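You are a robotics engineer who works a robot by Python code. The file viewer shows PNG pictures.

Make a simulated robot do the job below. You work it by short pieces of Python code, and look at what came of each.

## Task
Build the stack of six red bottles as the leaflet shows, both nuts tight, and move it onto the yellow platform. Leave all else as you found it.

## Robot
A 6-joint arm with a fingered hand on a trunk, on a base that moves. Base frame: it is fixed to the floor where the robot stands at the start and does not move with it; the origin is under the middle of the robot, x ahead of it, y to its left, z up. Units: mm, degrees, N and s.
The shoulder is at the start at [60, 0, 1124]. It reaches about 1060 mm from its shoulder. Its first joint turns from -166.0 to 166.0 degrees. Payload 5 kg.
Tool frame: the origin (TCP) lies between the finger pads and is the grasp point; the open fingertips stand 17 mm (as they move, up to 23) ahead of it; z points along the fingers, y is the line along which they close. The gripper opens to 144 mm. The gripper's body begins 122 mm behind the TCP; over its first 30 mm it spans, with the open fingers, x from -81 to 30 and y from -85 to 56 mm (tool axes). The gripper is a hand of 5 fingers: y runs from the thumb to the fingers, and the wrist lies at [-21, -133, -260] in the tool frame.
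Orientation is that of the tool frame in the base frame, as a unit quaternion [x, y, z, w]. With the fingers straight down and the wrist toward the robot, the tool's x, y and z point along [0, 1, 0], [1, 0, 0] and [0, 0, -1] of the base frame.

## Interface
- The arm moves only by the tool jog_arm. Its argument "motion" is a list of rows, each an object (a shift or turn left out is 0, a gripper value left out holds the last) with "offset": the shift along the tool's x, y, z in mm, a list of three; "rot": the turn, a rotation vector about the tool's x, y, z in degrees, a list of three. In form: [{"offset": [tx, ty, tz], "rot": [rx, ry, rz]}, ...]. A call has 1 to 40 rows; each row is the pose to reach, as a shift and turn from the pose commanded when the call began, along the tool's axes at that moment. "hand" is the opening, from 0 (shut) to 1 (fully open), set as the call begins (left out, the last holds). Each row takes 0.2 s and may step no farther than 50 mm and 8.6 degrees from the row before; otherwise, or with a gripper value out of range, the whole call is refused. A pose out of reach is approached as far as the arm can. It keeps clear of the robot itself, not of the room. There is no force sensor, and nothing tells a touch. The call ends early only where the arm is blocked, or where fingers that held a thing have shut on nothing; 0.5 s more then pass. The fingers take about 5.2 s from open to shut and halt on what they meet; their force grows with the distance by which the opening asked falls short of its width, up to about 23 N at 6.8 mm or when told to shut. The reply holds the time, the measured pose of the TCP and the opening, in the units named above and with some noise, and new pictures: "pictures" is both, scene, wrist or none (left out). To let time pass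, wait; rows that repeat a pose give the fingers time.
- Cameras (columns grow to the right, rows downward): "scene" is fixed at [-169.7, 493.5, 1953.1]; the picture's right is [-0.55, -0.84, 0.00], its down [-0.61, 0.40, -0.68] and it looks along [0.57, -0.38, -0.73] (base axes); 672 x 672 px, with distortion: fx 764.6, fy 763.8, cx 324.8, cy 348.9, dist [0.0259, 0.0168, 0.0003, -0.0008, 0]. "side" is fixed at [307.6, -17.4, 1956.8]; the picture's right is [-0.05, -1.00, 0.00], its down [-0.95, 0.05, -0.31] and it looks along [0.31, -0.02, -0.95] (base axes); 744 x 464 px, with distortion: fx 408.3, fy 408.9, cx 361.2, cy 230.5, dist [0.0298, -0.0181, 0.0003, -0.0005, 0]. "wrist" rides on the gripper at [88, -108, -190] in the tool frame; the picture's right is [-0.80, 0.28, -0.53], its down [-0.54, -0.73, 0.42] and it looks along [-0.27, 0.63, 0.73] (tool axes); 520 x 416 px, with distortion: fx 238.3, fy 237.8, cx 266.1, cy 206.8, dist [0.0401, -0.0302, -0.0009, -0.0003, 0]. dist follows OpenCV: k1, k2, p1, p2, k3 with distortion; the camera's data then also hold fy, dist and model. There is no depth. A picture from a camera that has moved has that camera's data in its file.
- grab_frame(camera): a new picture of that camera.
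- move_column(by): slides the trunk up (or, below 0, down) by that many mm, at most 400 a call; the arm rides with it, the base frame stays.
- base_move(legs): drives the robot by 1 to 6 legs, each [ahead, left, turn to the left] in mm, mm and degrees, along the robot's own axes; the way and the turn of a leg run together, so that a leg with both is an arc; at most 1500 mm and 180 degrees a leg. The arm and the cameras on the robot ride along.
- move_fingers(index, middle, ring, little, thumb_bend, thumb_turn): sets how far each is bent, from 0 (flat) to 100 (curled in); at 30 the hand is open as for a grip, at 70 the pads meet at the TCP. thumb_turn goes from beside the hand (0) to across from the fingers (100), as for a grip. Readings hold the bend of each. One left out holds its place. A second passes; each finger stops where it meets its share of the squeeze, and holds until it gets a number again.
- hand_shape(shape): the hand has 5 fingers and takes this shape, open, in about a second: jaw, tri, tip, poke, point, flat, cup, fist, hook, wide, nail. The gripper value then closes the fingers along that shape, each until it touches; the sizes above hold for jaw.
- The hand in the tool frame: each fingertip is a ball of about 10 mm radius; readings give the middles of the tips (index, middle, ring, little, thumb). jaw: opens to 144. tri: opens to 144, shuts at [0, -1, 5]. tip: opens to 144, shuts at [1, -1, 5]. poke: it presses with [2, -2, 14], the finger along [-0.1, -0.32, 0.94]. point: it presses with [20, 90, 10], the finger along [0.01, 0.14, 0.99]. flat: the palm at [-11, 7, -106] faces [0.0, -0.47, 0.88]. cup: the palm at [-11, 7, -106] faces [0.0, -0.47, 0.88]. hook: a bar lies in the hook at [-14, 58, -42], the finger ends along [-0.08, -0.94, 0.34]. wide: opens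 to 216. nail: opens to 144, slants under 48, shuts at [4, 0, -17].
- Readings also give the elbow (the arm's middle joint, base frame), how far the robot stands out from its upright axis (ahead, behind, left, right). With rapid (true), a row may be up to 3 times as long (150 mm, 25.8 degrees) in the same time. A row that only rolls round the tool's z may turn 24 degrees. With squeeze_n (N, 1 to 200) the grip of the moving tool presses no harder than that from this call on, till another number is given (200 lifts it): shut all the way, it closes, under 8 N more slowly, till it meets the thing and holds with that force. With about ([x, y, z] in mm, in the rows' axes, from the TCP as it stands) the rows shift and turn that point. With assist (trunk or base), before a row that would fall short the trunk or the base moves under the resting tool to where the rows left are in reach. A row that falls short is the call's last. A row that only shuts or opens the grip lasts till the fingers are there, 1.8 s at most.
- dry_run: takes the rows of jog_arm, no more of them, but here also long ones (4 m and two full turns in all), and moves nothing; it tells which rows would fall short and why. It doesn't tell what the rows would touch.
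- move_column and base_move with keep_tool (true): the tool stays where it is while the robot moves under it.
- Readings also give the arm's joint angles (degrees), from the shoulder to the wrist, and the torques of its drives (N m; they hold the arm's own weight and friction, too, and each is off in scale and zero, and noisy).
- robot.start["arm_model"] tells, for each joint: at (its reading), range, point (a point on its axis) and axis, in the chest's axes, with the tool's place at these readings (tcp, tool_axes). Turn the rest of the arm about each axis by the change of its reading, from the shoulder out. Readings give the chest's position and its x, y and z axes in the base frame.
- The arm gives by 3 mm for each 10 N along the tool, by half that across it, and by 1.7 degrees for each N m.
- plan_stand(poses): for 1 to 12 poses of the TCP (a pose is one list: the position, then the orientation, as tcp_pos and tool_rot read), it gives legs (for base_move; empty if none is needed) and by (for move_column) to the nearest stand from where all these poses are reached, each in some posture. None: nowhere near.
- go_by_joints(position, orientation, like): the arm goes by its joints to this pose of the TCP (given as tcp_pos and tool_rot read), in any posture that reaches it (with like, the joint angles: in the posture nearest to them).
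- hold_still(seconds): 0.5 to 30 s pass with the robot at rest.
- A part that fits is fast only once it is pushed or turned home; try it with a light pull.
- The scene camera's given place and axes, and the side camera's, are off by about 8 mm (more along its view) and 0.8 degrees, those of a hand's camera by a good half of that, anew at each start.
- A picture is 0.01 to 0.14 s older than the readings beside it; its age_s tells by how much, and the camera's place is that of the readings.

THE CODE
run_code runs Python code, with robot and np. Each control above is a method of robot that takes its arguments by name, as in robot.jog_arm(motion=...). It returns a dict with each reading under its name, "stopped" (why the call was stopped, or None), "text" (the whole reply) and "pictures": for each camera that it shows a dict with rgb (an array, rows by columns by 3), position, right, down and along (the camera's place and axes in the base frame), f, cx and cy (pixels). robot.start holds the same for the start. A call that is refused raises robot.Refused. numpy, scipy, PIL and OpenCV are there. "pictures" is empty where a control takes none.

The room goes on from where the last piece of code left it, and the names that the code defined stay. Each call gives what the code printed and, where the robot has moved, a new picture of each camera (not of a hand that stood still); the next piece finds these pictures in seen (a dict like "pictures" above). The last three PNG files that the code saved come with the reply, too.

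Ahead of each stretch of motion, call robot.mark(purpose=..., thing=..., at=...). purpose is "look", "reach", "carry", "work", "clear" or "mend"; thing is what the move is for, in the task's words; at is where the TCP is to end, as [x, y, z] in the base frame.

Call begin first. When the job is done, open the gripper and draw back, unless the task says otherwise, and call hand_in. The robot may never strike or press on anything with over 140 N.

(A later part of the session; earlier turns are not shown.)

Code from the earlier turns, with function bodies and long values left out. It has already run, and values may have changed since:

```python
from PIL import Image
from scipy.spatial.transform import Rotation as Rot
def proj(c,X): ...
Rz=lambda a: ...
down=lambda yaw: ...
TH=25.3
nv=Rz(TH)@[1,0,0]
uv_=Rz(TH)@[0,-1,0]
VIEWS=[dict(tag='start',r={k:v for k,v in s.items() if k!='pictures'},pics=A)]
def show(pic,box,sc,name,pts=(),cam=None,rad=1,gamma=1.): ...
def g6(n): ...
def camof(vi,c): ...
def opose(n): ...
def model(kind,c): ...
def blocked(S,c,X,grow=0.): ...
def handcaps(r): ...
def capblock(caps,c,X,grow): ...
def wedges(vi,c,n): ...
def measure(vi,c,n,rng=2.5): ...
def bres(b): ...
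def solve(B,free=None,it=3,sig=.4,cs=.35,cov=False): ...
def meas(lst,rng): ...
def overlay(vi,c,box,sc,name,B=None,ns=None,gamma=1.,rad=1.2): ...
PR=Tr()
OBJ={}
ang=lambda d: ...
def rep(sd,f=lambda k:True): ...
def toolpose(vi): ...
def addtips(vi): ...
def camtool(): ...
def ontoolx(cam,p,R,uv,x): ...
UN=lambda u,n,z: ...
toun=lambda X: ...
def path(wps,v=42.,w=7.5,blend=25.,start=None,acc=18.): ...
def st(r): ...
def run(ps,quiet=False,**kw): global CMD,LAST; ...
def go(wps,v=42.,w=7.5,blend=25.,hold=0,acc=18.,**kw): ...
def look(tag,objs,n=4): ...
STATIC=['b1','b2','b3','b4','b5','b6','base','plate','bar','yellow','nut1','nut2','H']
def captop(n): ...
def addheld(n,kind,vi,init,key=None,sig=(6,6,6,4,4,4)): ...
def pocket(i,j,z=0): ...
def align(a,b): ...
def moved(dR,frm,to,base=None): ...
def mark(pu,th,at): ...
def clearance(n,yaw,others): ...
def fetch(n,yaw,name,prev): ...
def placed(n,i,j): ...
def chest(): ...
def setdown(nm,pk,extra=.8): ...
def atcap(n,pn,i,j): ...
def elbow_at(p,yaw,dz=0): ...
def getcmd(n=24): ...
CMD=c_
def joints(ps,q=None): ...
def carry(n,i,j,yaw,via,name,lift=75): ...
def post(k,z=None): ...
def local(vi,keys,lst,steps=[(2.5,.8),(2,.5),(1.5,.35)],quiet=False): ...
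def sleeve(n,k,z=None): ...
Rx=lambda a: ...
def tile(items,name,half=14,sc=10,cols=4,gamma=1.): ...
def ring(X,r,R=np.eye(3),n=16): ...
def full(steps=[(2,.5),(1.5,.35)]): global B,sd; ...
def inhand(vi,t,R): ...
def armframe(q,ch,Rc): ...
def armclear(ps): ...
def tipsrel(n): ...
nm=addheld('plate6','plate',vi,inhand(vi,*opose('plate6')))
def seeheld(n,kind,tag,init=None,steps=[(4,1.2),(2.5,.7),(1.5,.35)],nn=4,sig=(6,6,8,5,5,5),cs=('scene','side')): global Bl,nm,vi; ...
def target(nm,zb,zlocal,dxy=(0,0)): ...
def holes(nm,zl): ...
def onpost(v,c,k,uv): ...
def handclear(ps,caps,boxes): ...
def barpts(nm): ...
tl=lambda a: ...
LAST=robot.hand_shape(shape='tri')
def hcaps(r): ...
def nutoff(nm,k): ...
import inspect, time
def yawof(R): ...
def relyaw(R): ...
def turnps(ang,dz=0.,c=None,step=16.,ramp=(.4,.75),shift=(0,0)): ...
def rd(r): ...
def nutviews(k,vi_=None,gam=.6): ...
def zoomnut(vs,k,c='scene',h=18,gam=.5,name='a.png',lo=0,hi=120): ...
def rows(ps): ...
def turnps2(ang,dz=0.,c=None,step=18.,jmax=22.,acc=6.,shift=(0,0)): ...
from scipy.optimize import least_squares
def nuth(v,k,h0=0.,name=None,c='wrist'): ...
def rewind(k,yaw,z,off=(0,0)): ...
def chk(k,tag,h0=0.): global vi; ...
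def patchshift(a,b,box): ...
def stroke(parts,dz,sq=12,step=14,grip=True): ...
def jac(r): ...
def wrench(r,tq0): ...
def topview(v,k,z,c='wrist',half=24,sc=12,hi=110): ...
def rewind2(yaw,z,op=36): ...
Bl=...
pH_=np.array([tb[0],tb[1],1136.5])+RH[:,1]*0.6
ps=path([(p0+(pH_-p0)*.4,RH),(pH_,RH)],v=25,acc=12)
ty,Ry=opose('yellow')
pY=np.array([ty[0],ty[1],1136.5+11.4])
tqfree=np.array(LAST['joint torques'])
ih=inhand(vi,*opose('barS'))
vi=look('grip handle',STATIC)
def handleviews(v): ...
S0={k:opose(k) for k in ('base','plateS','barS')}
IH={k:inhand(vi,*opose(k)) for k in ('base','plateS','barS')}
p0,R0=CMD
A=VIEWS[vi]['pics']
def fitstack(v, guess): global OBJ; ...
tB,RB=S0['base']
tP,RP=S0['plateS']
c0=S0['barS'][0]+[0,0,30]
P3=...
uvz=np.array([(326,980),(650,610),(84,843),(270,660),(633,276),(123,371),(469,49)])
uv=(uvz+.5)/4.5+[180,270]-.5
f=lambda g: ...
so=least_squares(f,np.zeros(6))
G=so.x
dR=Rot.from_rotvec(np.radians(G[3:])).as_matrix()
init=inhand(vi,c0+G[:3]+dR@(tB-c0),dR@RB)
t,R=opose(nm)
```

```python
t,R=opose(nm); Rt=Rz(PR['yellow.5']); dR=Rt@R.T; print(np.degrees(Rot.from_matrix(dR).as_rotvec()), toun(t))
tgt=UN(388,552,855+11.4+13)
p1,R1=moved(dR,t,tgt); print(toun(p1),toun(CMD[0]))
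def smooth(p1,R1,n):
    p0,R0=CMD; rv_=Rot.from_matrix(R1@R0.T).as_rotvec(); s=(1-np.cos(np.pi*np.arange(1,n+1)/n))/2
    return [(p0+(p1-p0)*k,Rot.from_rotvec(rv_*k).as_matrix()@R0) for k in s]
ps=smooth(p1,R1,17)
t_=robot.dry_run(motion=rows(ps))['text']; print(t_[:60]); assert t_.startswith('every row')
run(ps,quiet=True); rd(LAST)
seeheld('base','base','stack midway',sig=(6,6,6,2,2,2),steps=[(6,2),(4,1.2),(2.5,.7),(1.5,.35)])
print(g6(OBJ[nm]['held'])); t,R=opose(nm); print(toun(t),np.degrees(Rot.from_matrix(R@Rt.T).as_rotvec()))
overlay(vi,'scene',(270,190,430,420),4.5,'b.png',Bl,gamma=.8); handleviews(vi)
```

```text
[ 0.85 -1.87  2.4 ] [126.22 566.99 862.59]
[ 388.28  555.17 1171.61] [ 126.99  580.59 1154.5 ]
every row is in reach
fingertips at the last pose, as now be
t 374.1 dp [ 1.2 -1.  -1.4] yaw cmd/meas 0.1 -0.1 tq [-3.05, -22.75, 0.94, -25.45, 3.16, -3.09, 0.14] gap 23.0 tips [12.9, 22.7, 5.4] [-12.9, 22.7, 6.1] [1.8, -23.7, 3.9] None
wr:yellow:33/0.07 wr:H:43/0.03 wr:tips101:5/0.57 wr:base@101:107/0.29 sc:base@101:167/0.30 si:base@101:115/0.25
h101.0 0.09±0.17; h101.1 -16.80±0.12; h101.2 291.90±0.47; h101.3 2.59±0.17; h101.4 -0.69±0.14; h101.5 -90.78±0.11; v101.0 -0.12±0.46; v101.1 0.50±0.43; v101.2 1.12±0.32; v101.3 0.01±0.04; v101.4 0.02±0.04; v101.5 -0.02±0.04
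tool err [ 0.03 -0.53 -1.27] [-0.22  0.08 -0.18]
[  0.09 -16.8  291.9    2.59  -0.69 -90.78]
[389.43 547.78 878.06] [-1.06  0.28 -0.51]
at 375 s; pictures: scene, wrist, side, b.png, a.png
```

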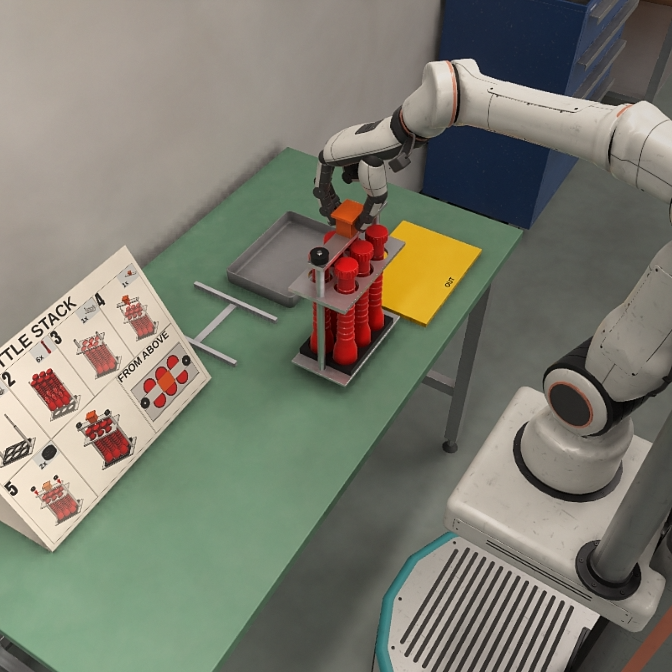

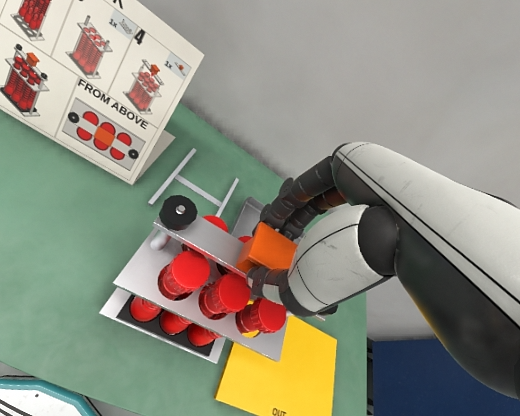

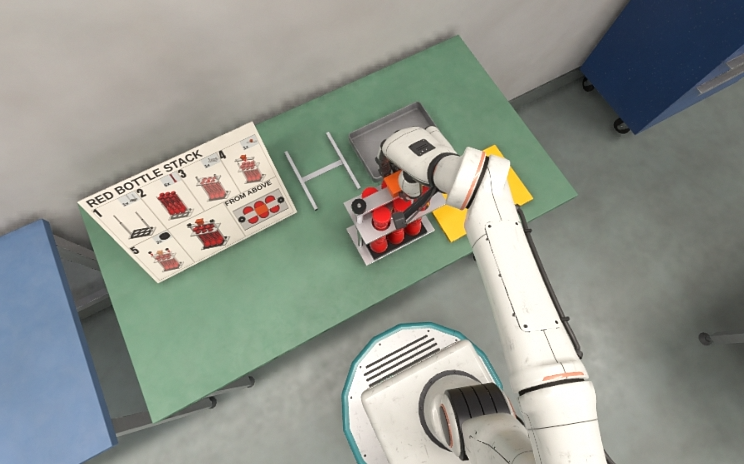

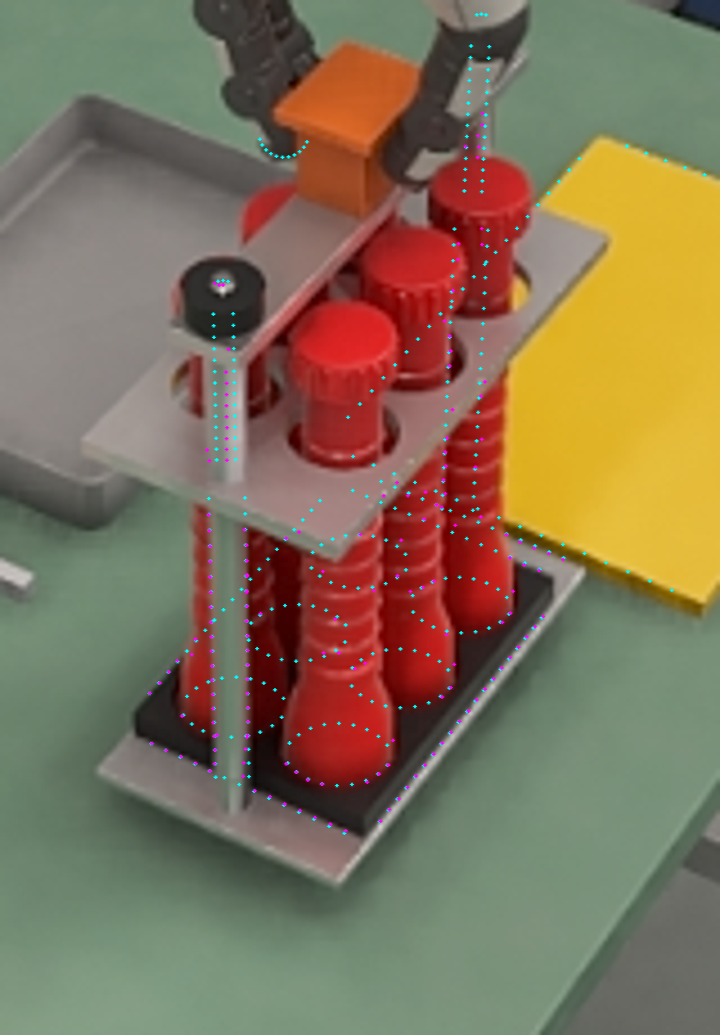

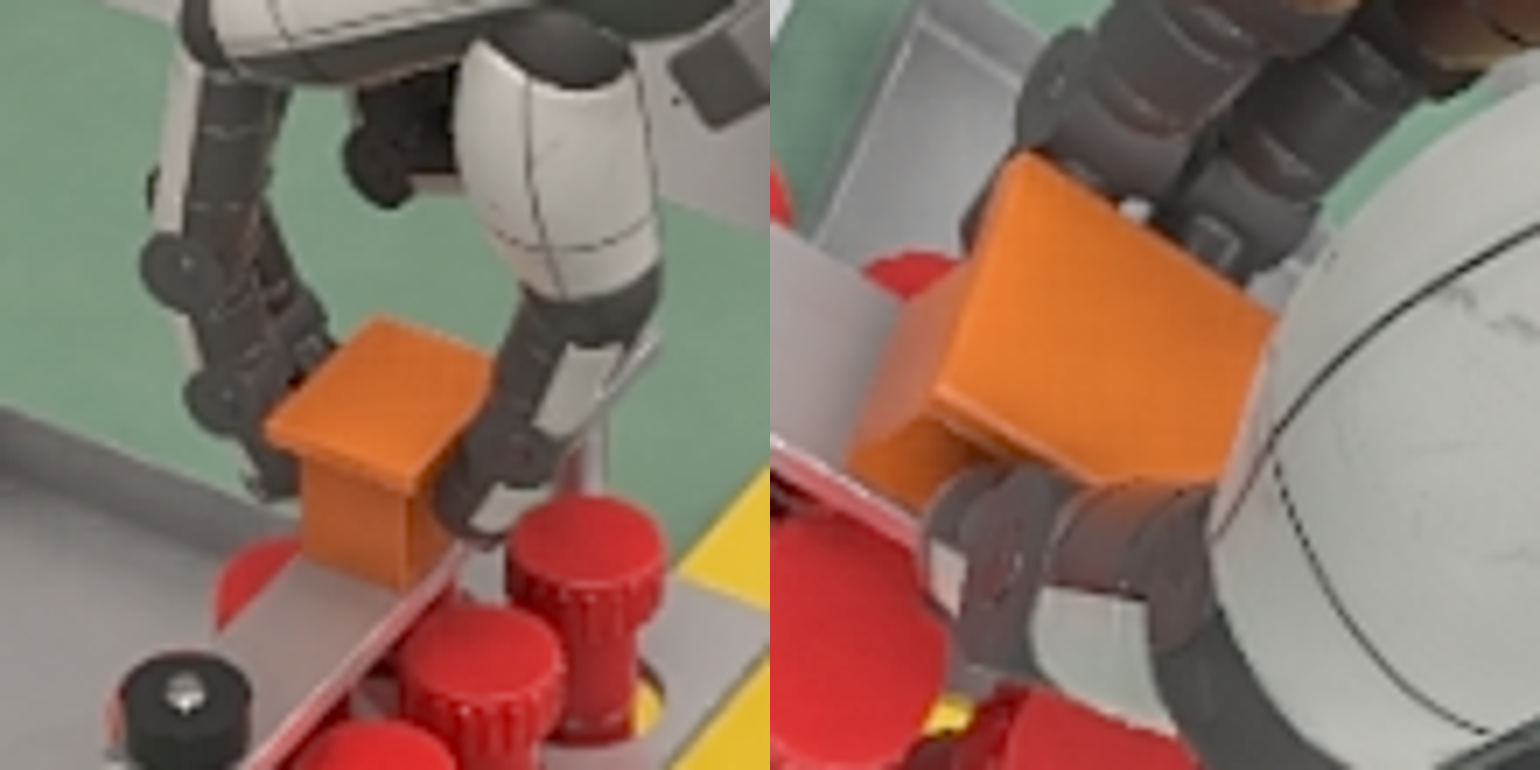

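```python
dR=Rot.from_rotvec(Rot.from_matrix(Rt@R.T).as_rotvec()*.7).as_matrix()
tgt=np.array([ty[0],ty[1],855+11.4+9.5])
p1,R1=moved(dR,t,tgt); print(toun(p1),toun(CMD[0]))
ps=smooth(p1,R1,17)
t_=robot.dry_run(motion=rows(ps))['text']; assert t_.startswith('every row')
run(ps,quiet=True); rd(LAST); tqload=np.array(LAST['joint torques'])
seeheld('base','base','stack over platform',sig=(6,6,6,2,2,2),steps=[(5,1.5),(4,1.2),(2.5,.7),(1.5,.35)])
print(g6(OBJ[nm]['held'])); t,R=opose(nm); print(toun(t),toun(ty),np.degrees(Rot.from_matrix(R@Rt.T).as_rotvec()))
overlay(vi,'scene',(335,110,495,340),4.5,'b.png',Bl,gamma=.8); handleviews(vi)
```

```text
[ 666.06  543.85 1169.5 ] [ 388.28  555.17 1171.61]
t 379.0 dp [ 0.9 -1.7 -1.1] yaw cmd/meas 0.4 0.1 tq [-3.01, -34.08, 0.79, -23.35, 5.6, 0.14, 0.22] gap 23.0 tips [12.9, 22.7, 5.4] [-12.8, 20.7, 5.8] [1.8, -23.7, 3.9] None
wr:yellow:59/0.11 wr:H:48/0.06 wr:tips102:5/0.58 wr:base@102:118/0.39 sc:base@102:167/0.55 si:base@102:182/0.39
h102.0 0.55±0.17; h102.1 -17.35±0.13; h102.2 290.88±0.47; h102.3 1.57±0.14; h102.4 -0.84±0.13; h102.5 -90.40±0.12; v102.0 0.20±0.40; v102.1 0.87±0.41; v102.2 -0.63±0.30; v102.3 0.04±0.04; v102.4 -0.05±0.05; v102.5 -0.06±0.04
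tool err [-0.38 -0.83 -1.79] [-0.18  0.43 -0.24]
[  0.55 -17.35 290.88   1.57  -0.84 -90.4 ]
[662.96 536.36 876.42] [664.25 538.98 855.01] [ 0.02 -0.55  0.16]
at 379 s; pictures: scene, wrist, side, b.png, a.png
```

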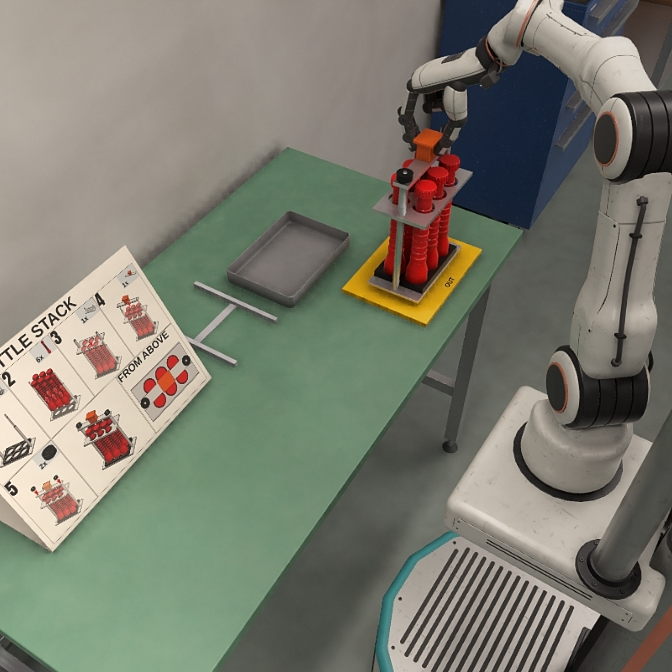

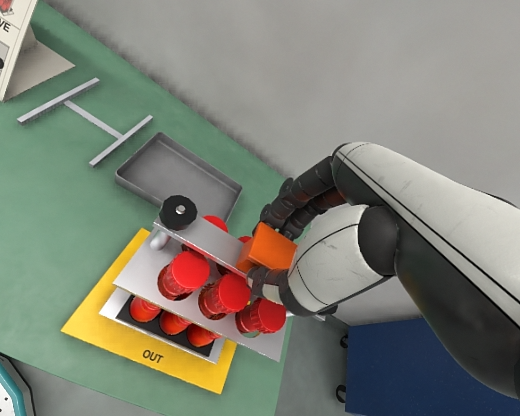

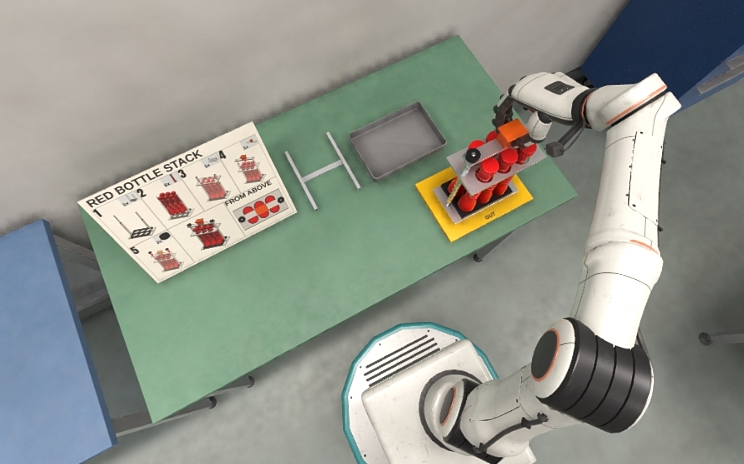

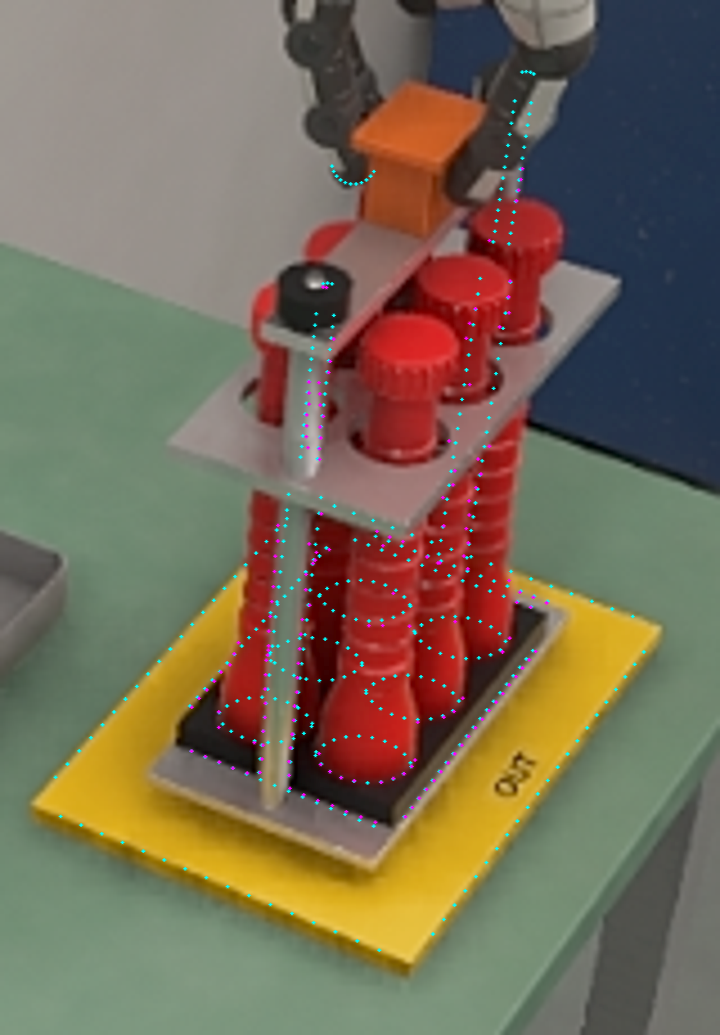

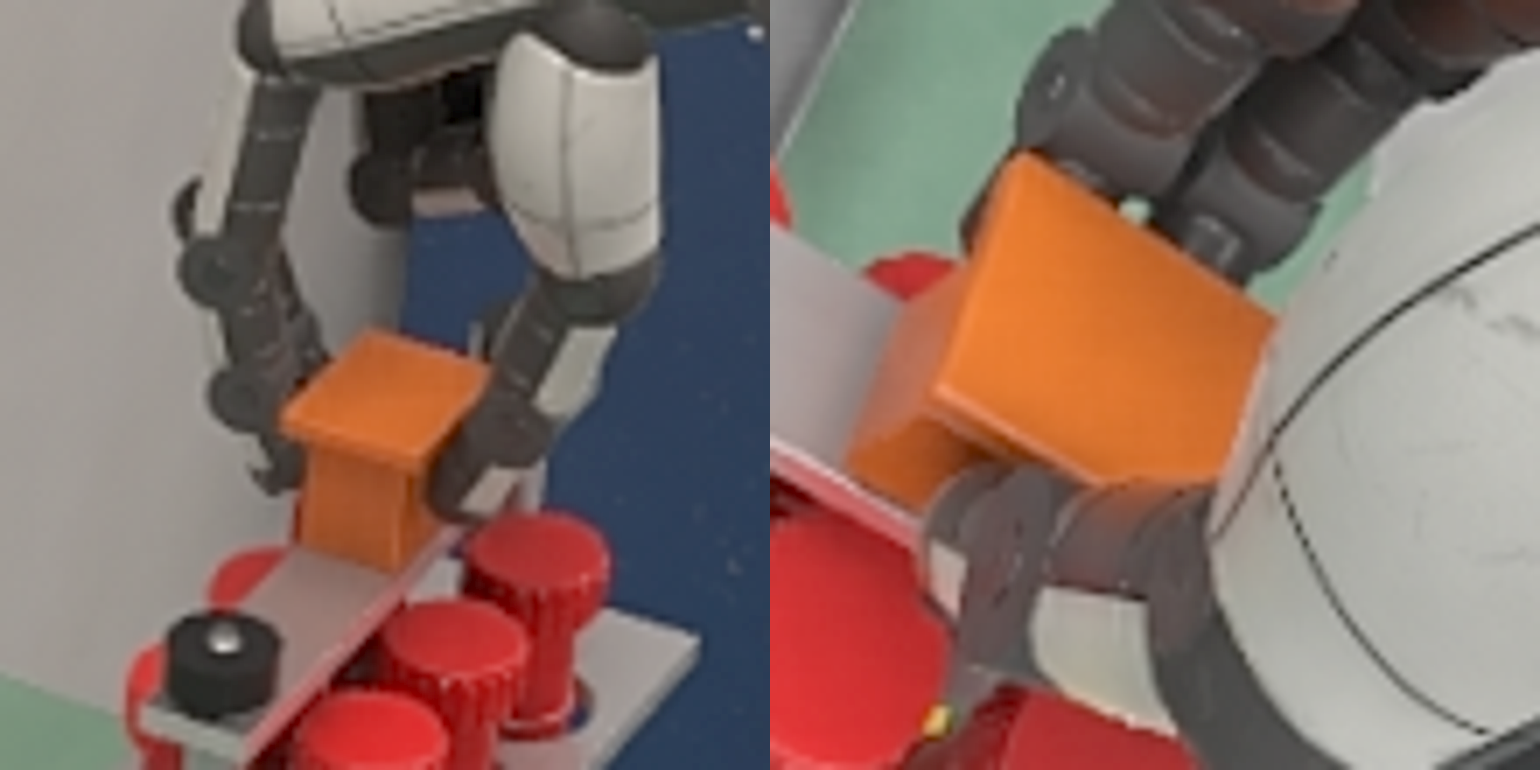

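```python
p0,R0=CMD
ps=[(p0+[0,0,-z]+nv*n_,R0) for z,n_ in ((1.5,.3),(4,.8),(6.5,1.),(8.3,1),(9.6,0),(10.8,-1.8),(11.8,-3.5))]
run(ps,quiet=True); rd(LAST); print(wrench(LAST,tqload))
vi=look('set down',STATIC); handleviews(vi); show(VIEWS[vi]['pics']['scene'],(335,110,495,340),4.5,'b.png',gamma=.8);
```

```text
t 381.0 dp [-0.7 -0.5  2.5] yaw cmd/meas 0.4 0.3 tq [-2.07, -29.03, 0.87, -21.37, 4.23, -0.52, 0.01] gap 22.7 tips [12.9, 22.7, 5.4] [-12.8, 20.7, 5.8] [1.8, -23.7, 3.9] None
[ 6.12 -4.54 -5.23  0.39  1.81  0.77]
at 381 s; pictures: scene, wrist, side, a.png, b.png
```

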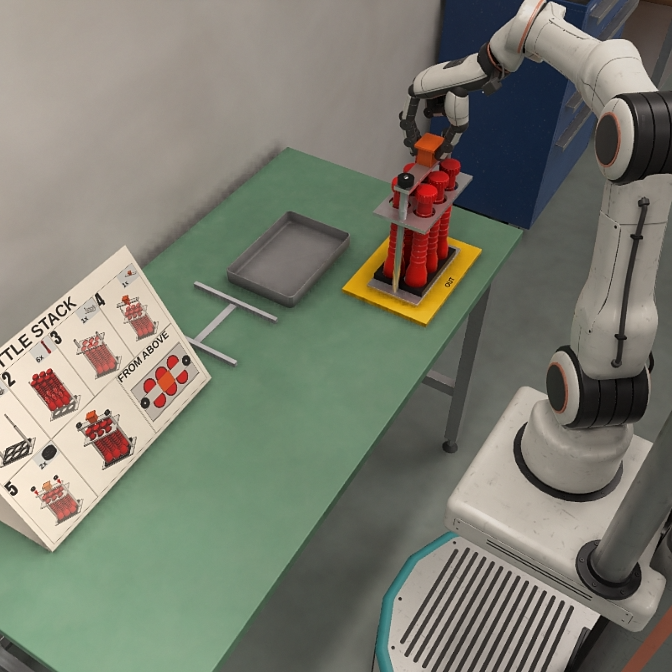

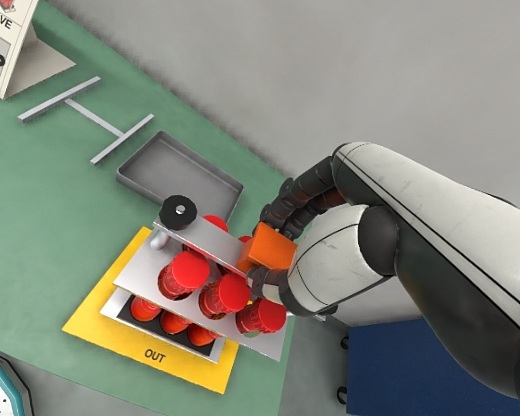

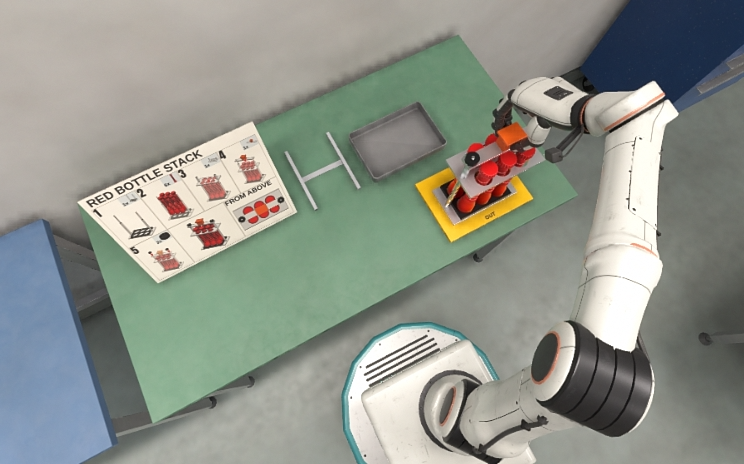

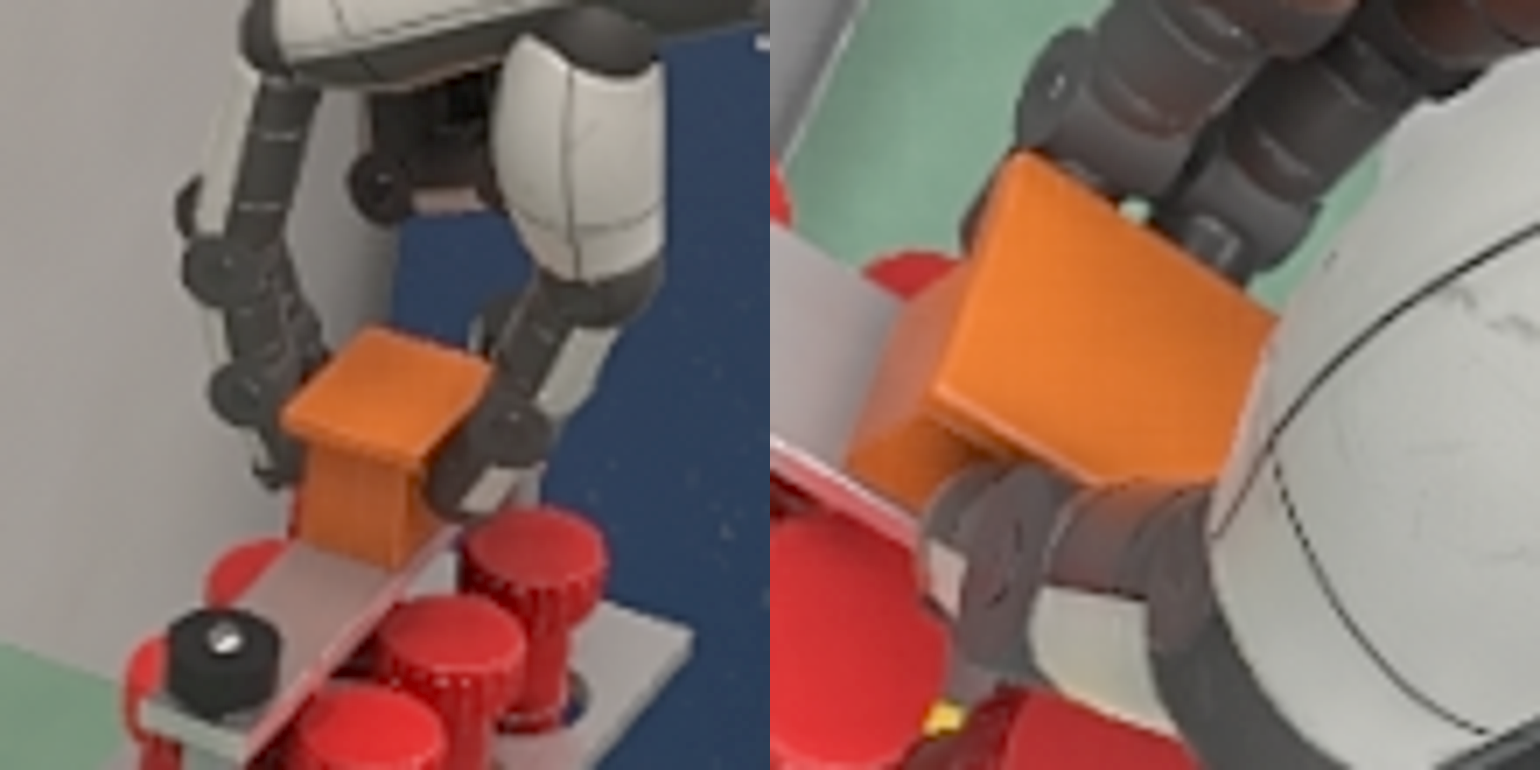

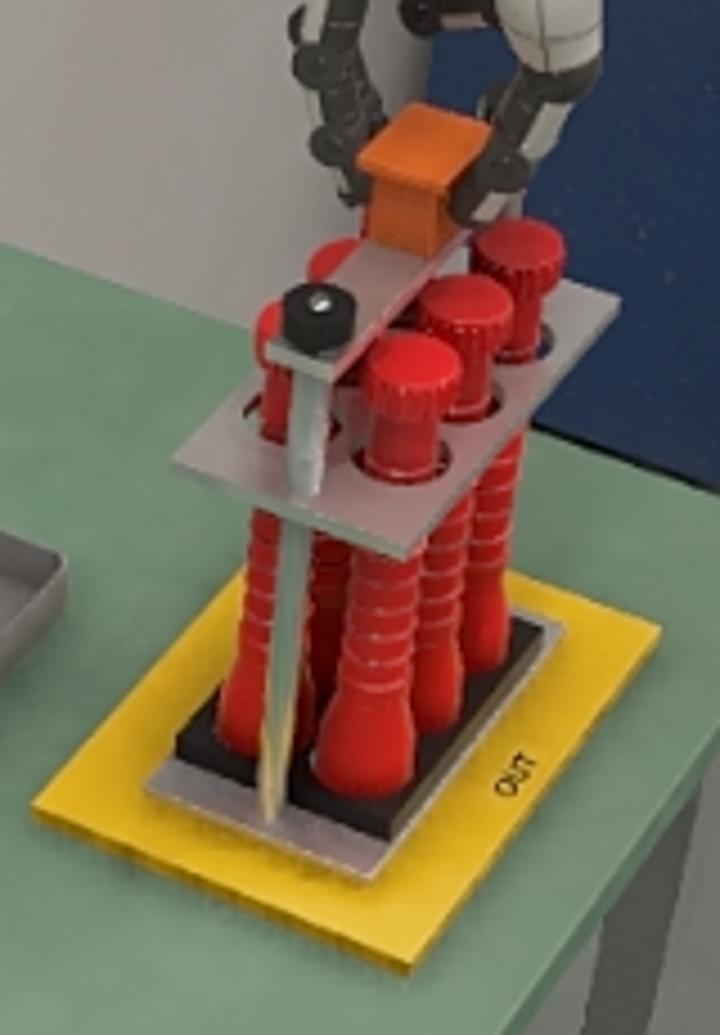

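```python
p0,R0=CMD
pE=p0+[0,0,130]-nv*30-uv_*60
mark('clear','stack of six red bottles',pE)
run([(p0+[0,0,-1.5],R0)]+[(p0+[0,0,-1.5],R0)]*6,quiet=True,hand=66/144); rd(LAST)
vi=look('released stack',STATIC); handleviews(vi)
print(LAST['fingertips'])
if LAST['finger_gap']>58:
    ps=path([(p0+[0,0,65],R0),(pE,down(TH))],blend=30,v=30,acc=12)
    t_=robot.dry_run(motion=rows(ps))['text']; assert t_.startswith('every row')
    run(ps,quiet=True); rd(LAST)
    vi=look('final',STATIC)
    show(VIEWS[vi]['pics']['scene'],(335,110,495,340),4.5,'b.png',gamma=.8)
    show(VIEWS[vi]['pics']['side'],(405,100,565,250),6,'c.png',gamma=.9)
```

```text
t 383.6 dp [-0.2 -0.1 -1.1] yaw cmd/meas 0.4 0.3 tq [-2.91, -22.52, 0.82, -14.68, 3.07, -0.08, -0.13] gap 65.4 tips [12.2, 41.7, 5.5] [-12.6, 43.1, 5.2] [-0.1, -45.1, 3.7] None
[[12.2, 41.7, 5.5], [-12.6, 43.1, 5.2], [-34.5, -9.3, -78.7], [-51.3, -11.5, -87.7], [-0.1, -45.1, 3.7]]
t 385.8 dp [-1.3 -0.6 -2.1] yaw cmd/meas 0.0 -0.1 tq [-2.76, -18.65, 0.7, -15.22, 2.78, -0.22, -0.12] gap 65.4 tips [12.2, 41.7, 5.5] [-12.6, 43.1, 5.2] [-0.1, -45.1, 3.7] None
at 386 s; pictures: scene, wrist, side, a.png, b.png, c.png
```

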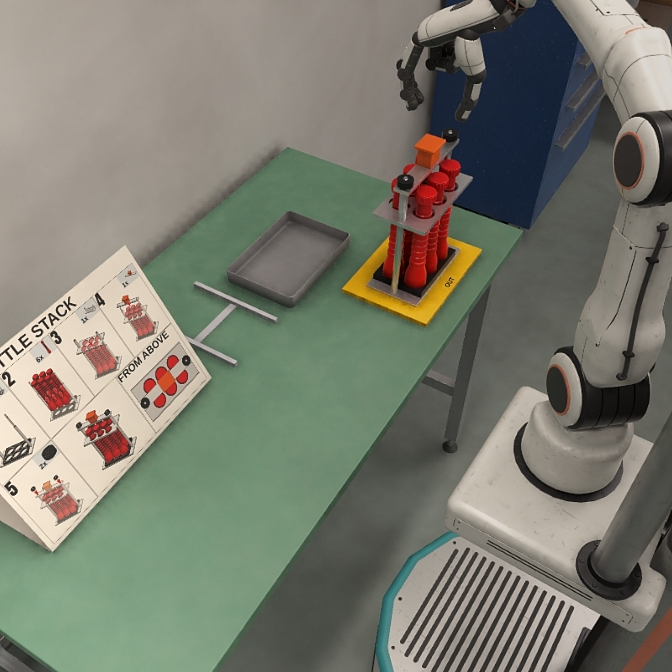

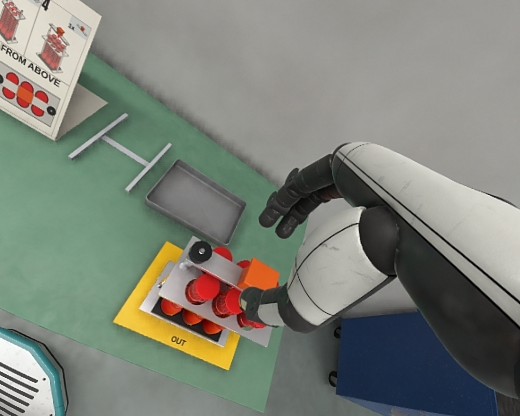

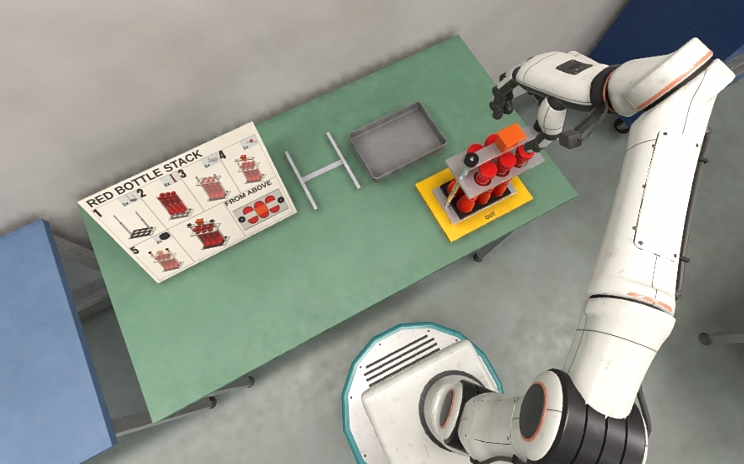

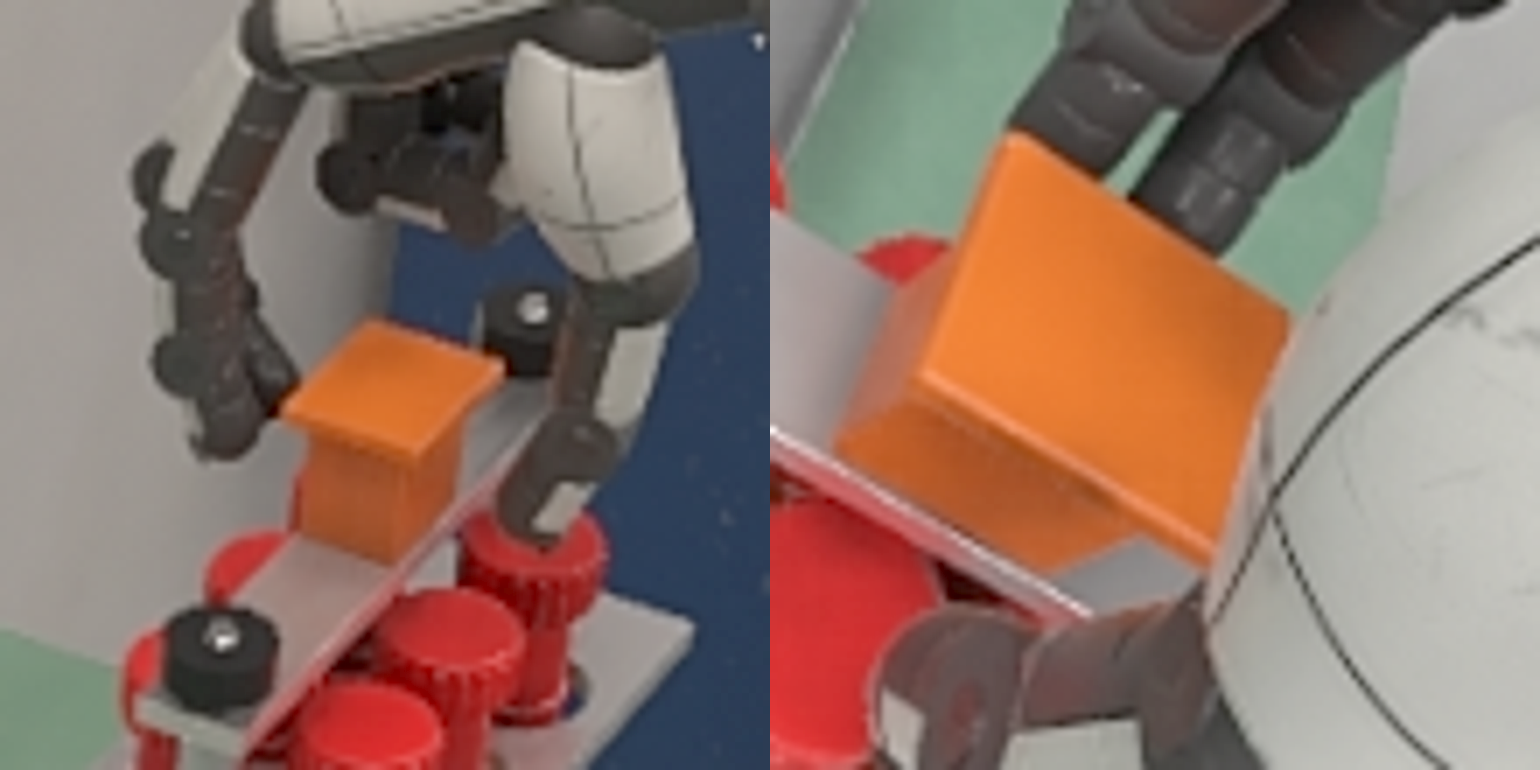

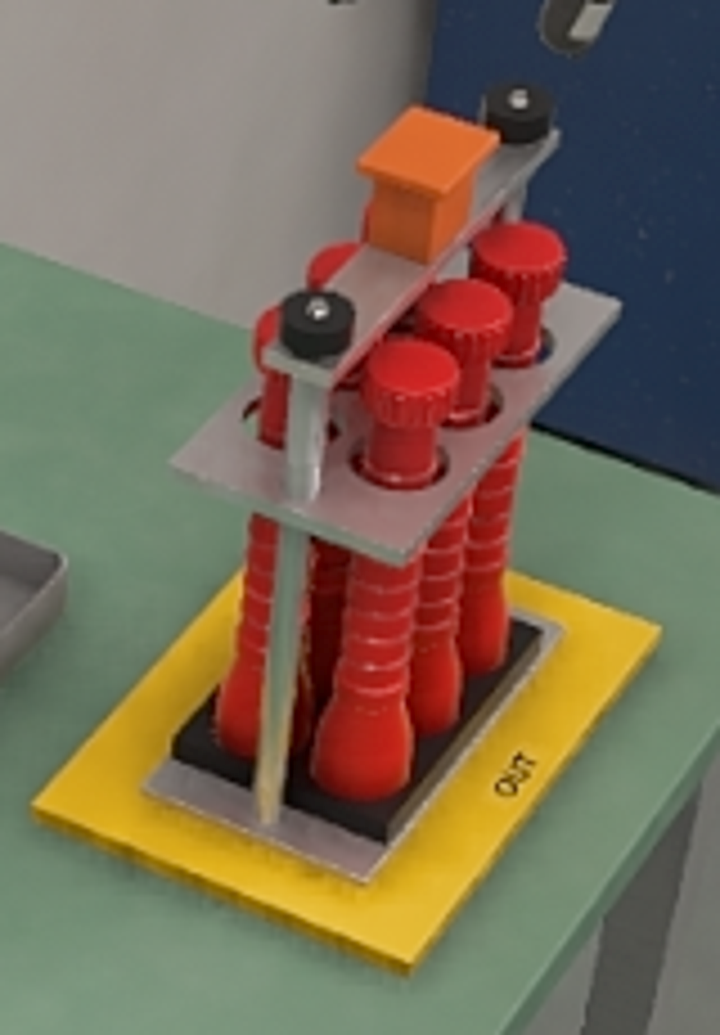

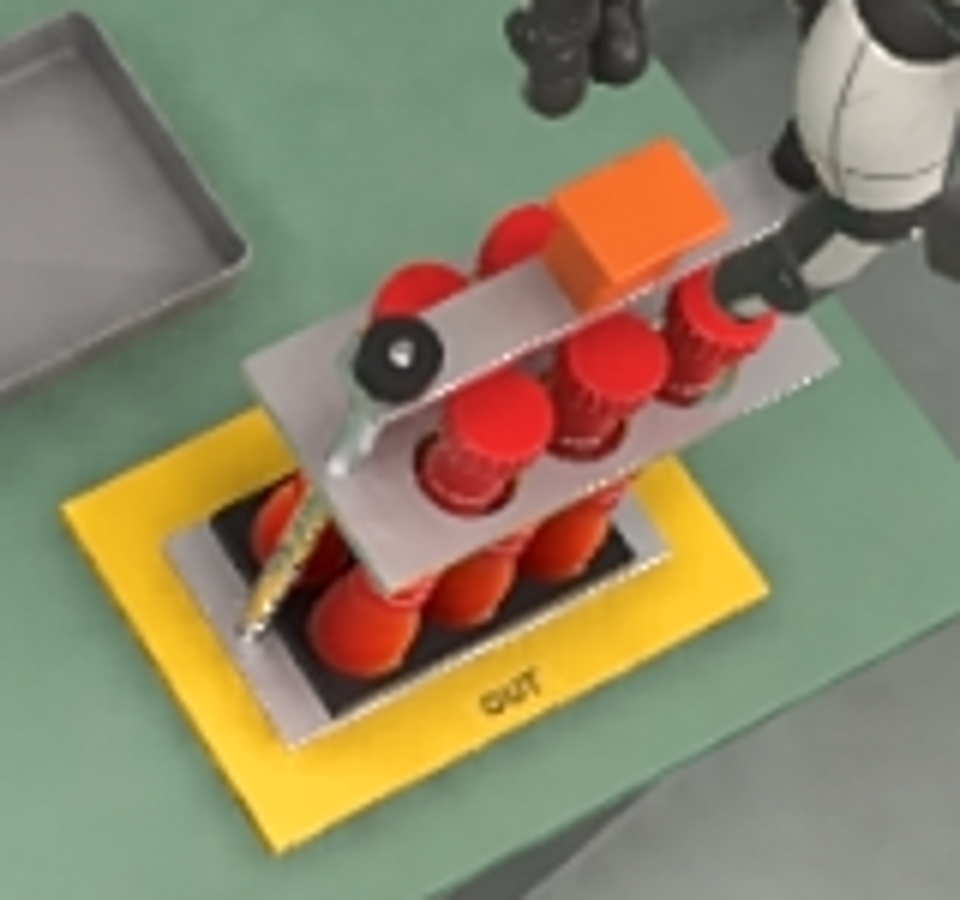

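```python
vf=vi; tB,RB=S0['base']; dR=Rz(PR['yellow.5']-PR['base.5']); c1=np.array([ty[0],ty[1],855+11.4])
out={}
for k,kind in (('base','base'),('plateS','plate'),('barS','bar')):
    t,R=S0[k]; init=inhand(vf,c1+dR@(t-tB),dR@R)
    n_=addheld(k+'F',kind,vf,init,key=f'hF{k}',sig=(6,6,3,.5,.5,2)); out[k]=n_
Bl=local(vf,[f'hF{k}' for k in out],[(vf,c,list(out.values())) for c in ('scene','side')]+[(vf,'wrist',None)],steps=[(3,1),(2.5,.7),(1.5,.35)],quiet=True)
for k,n_ in out.items():
    t,R=opose(n_); print(k,np.round(toun(t)-toun(ty),1),'was z',round(S0[k][0][2]-855,1),np.round(np.degrees(Rot.from_matrix(R@Rt.T).as_rotvec()),1))
sv=g6('base').copy(); t,R=opose(out['base']); PR['base.0'],PR['base.1']=t[:2]; PR['base.5']=np.degrees(np.arctan2(R[1,0],R[0,0]))
Image.fromarray(np.hstack([topview(vf-1,-1,-3.3+11.4,hi=180),topview(vf,-1,-3.3+11.4,'scene',hi=180),topview(vf,1,-3.3+11.4,'scene',hi=180)])).save('a.png')
PR['base.0'],PR['base.1'],PR['base.5']=sv[0],sv[1],sv[5]
for c,f in (('scene','b.png'),('side','c.png')):
    a=VIEWS[0]['pics'][c]['rgb'].astype(float); b=VIEWS[vf]['pics'][c]['rgb'].astype(float)
    Image.fromarray(np.hstack([a,np.clip(np.abs(a-b)*3,0,255)]).astype(np.uint8)).save(f)
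```

```text
base [-1.6 -2.  11.8] was z 0.0 [-0.1 -0.2 -0.4]
plateS [ -1.4  -2.1 199.3] was z 187.5 [ 0.1 -0.2 -0.3]
barS [ -0.9  -1.8 273.4] was z 262.2 [ 0.  -1.  -0.8]
at 386 s; pictures: a.png, b.png, c.png
```

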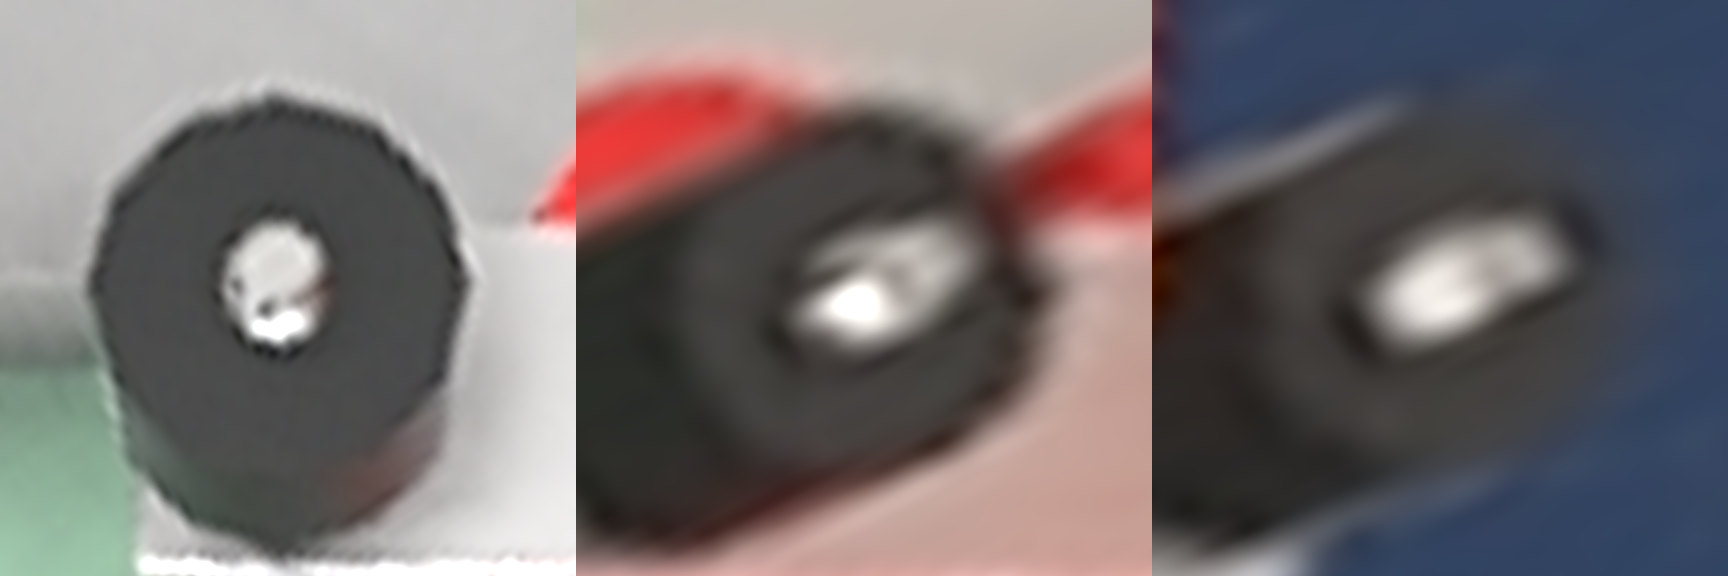

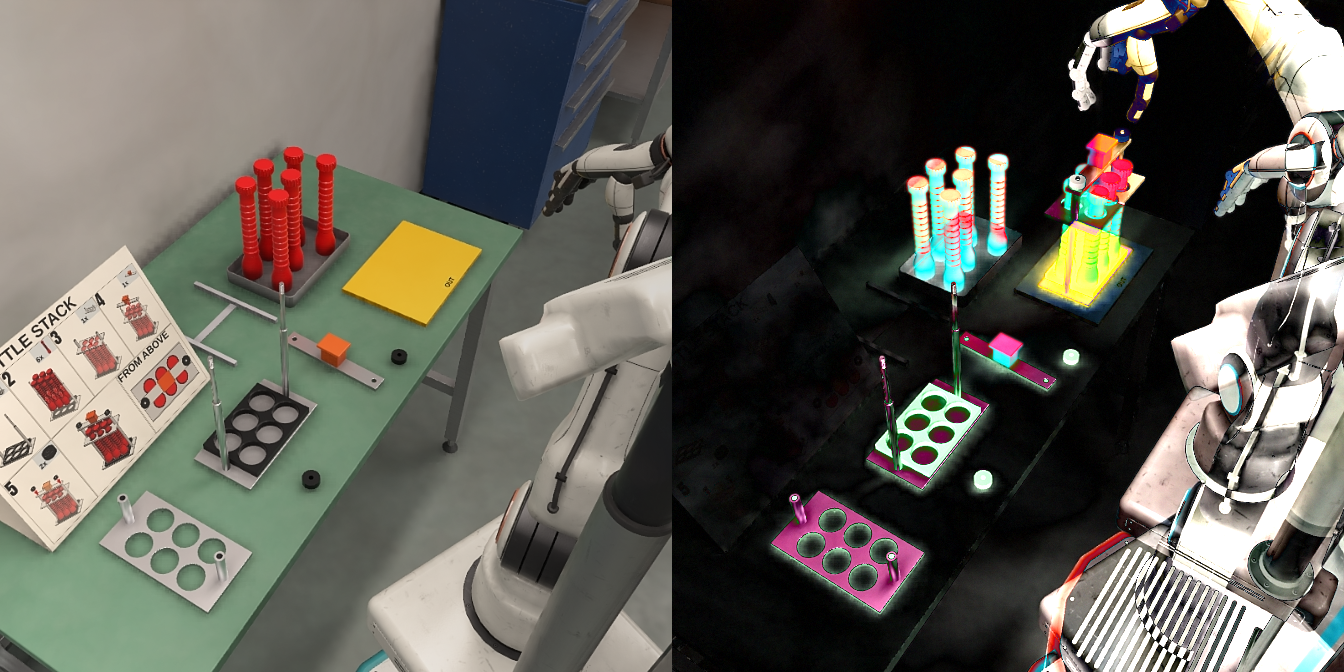

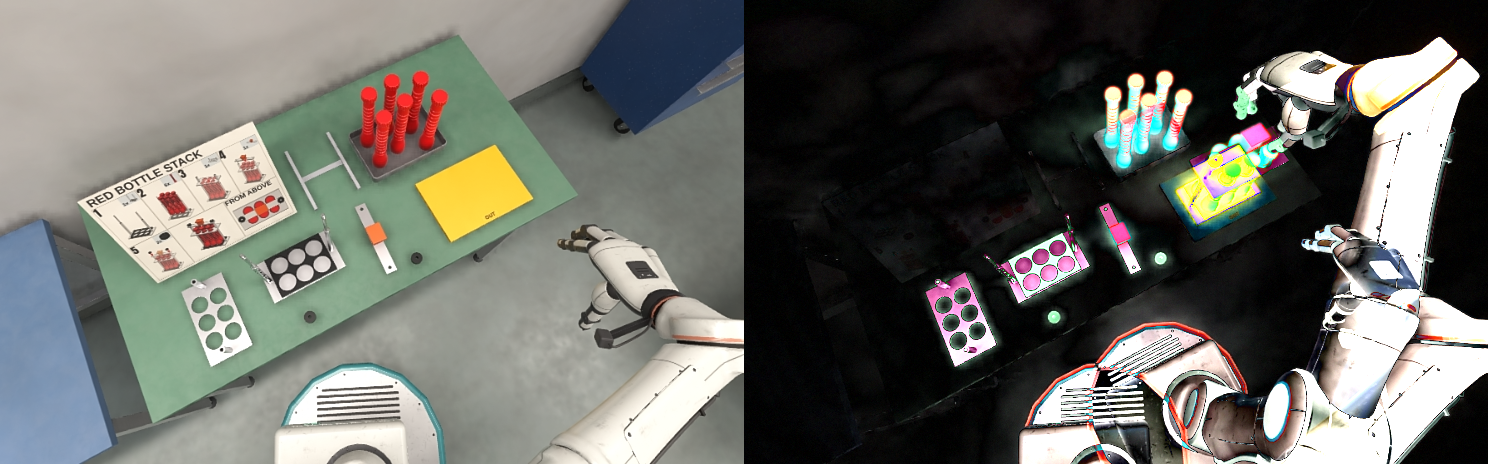

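```python
show(VIEWS[96]['pics']['wrist'],(0,0,270,210),5.5,'a.png')
show(VIEWS[74]['pics']['wrist'],(105,10,335,250),5,'b.png');
```

```text
at 386 s; pictures: a.png, b.png
```

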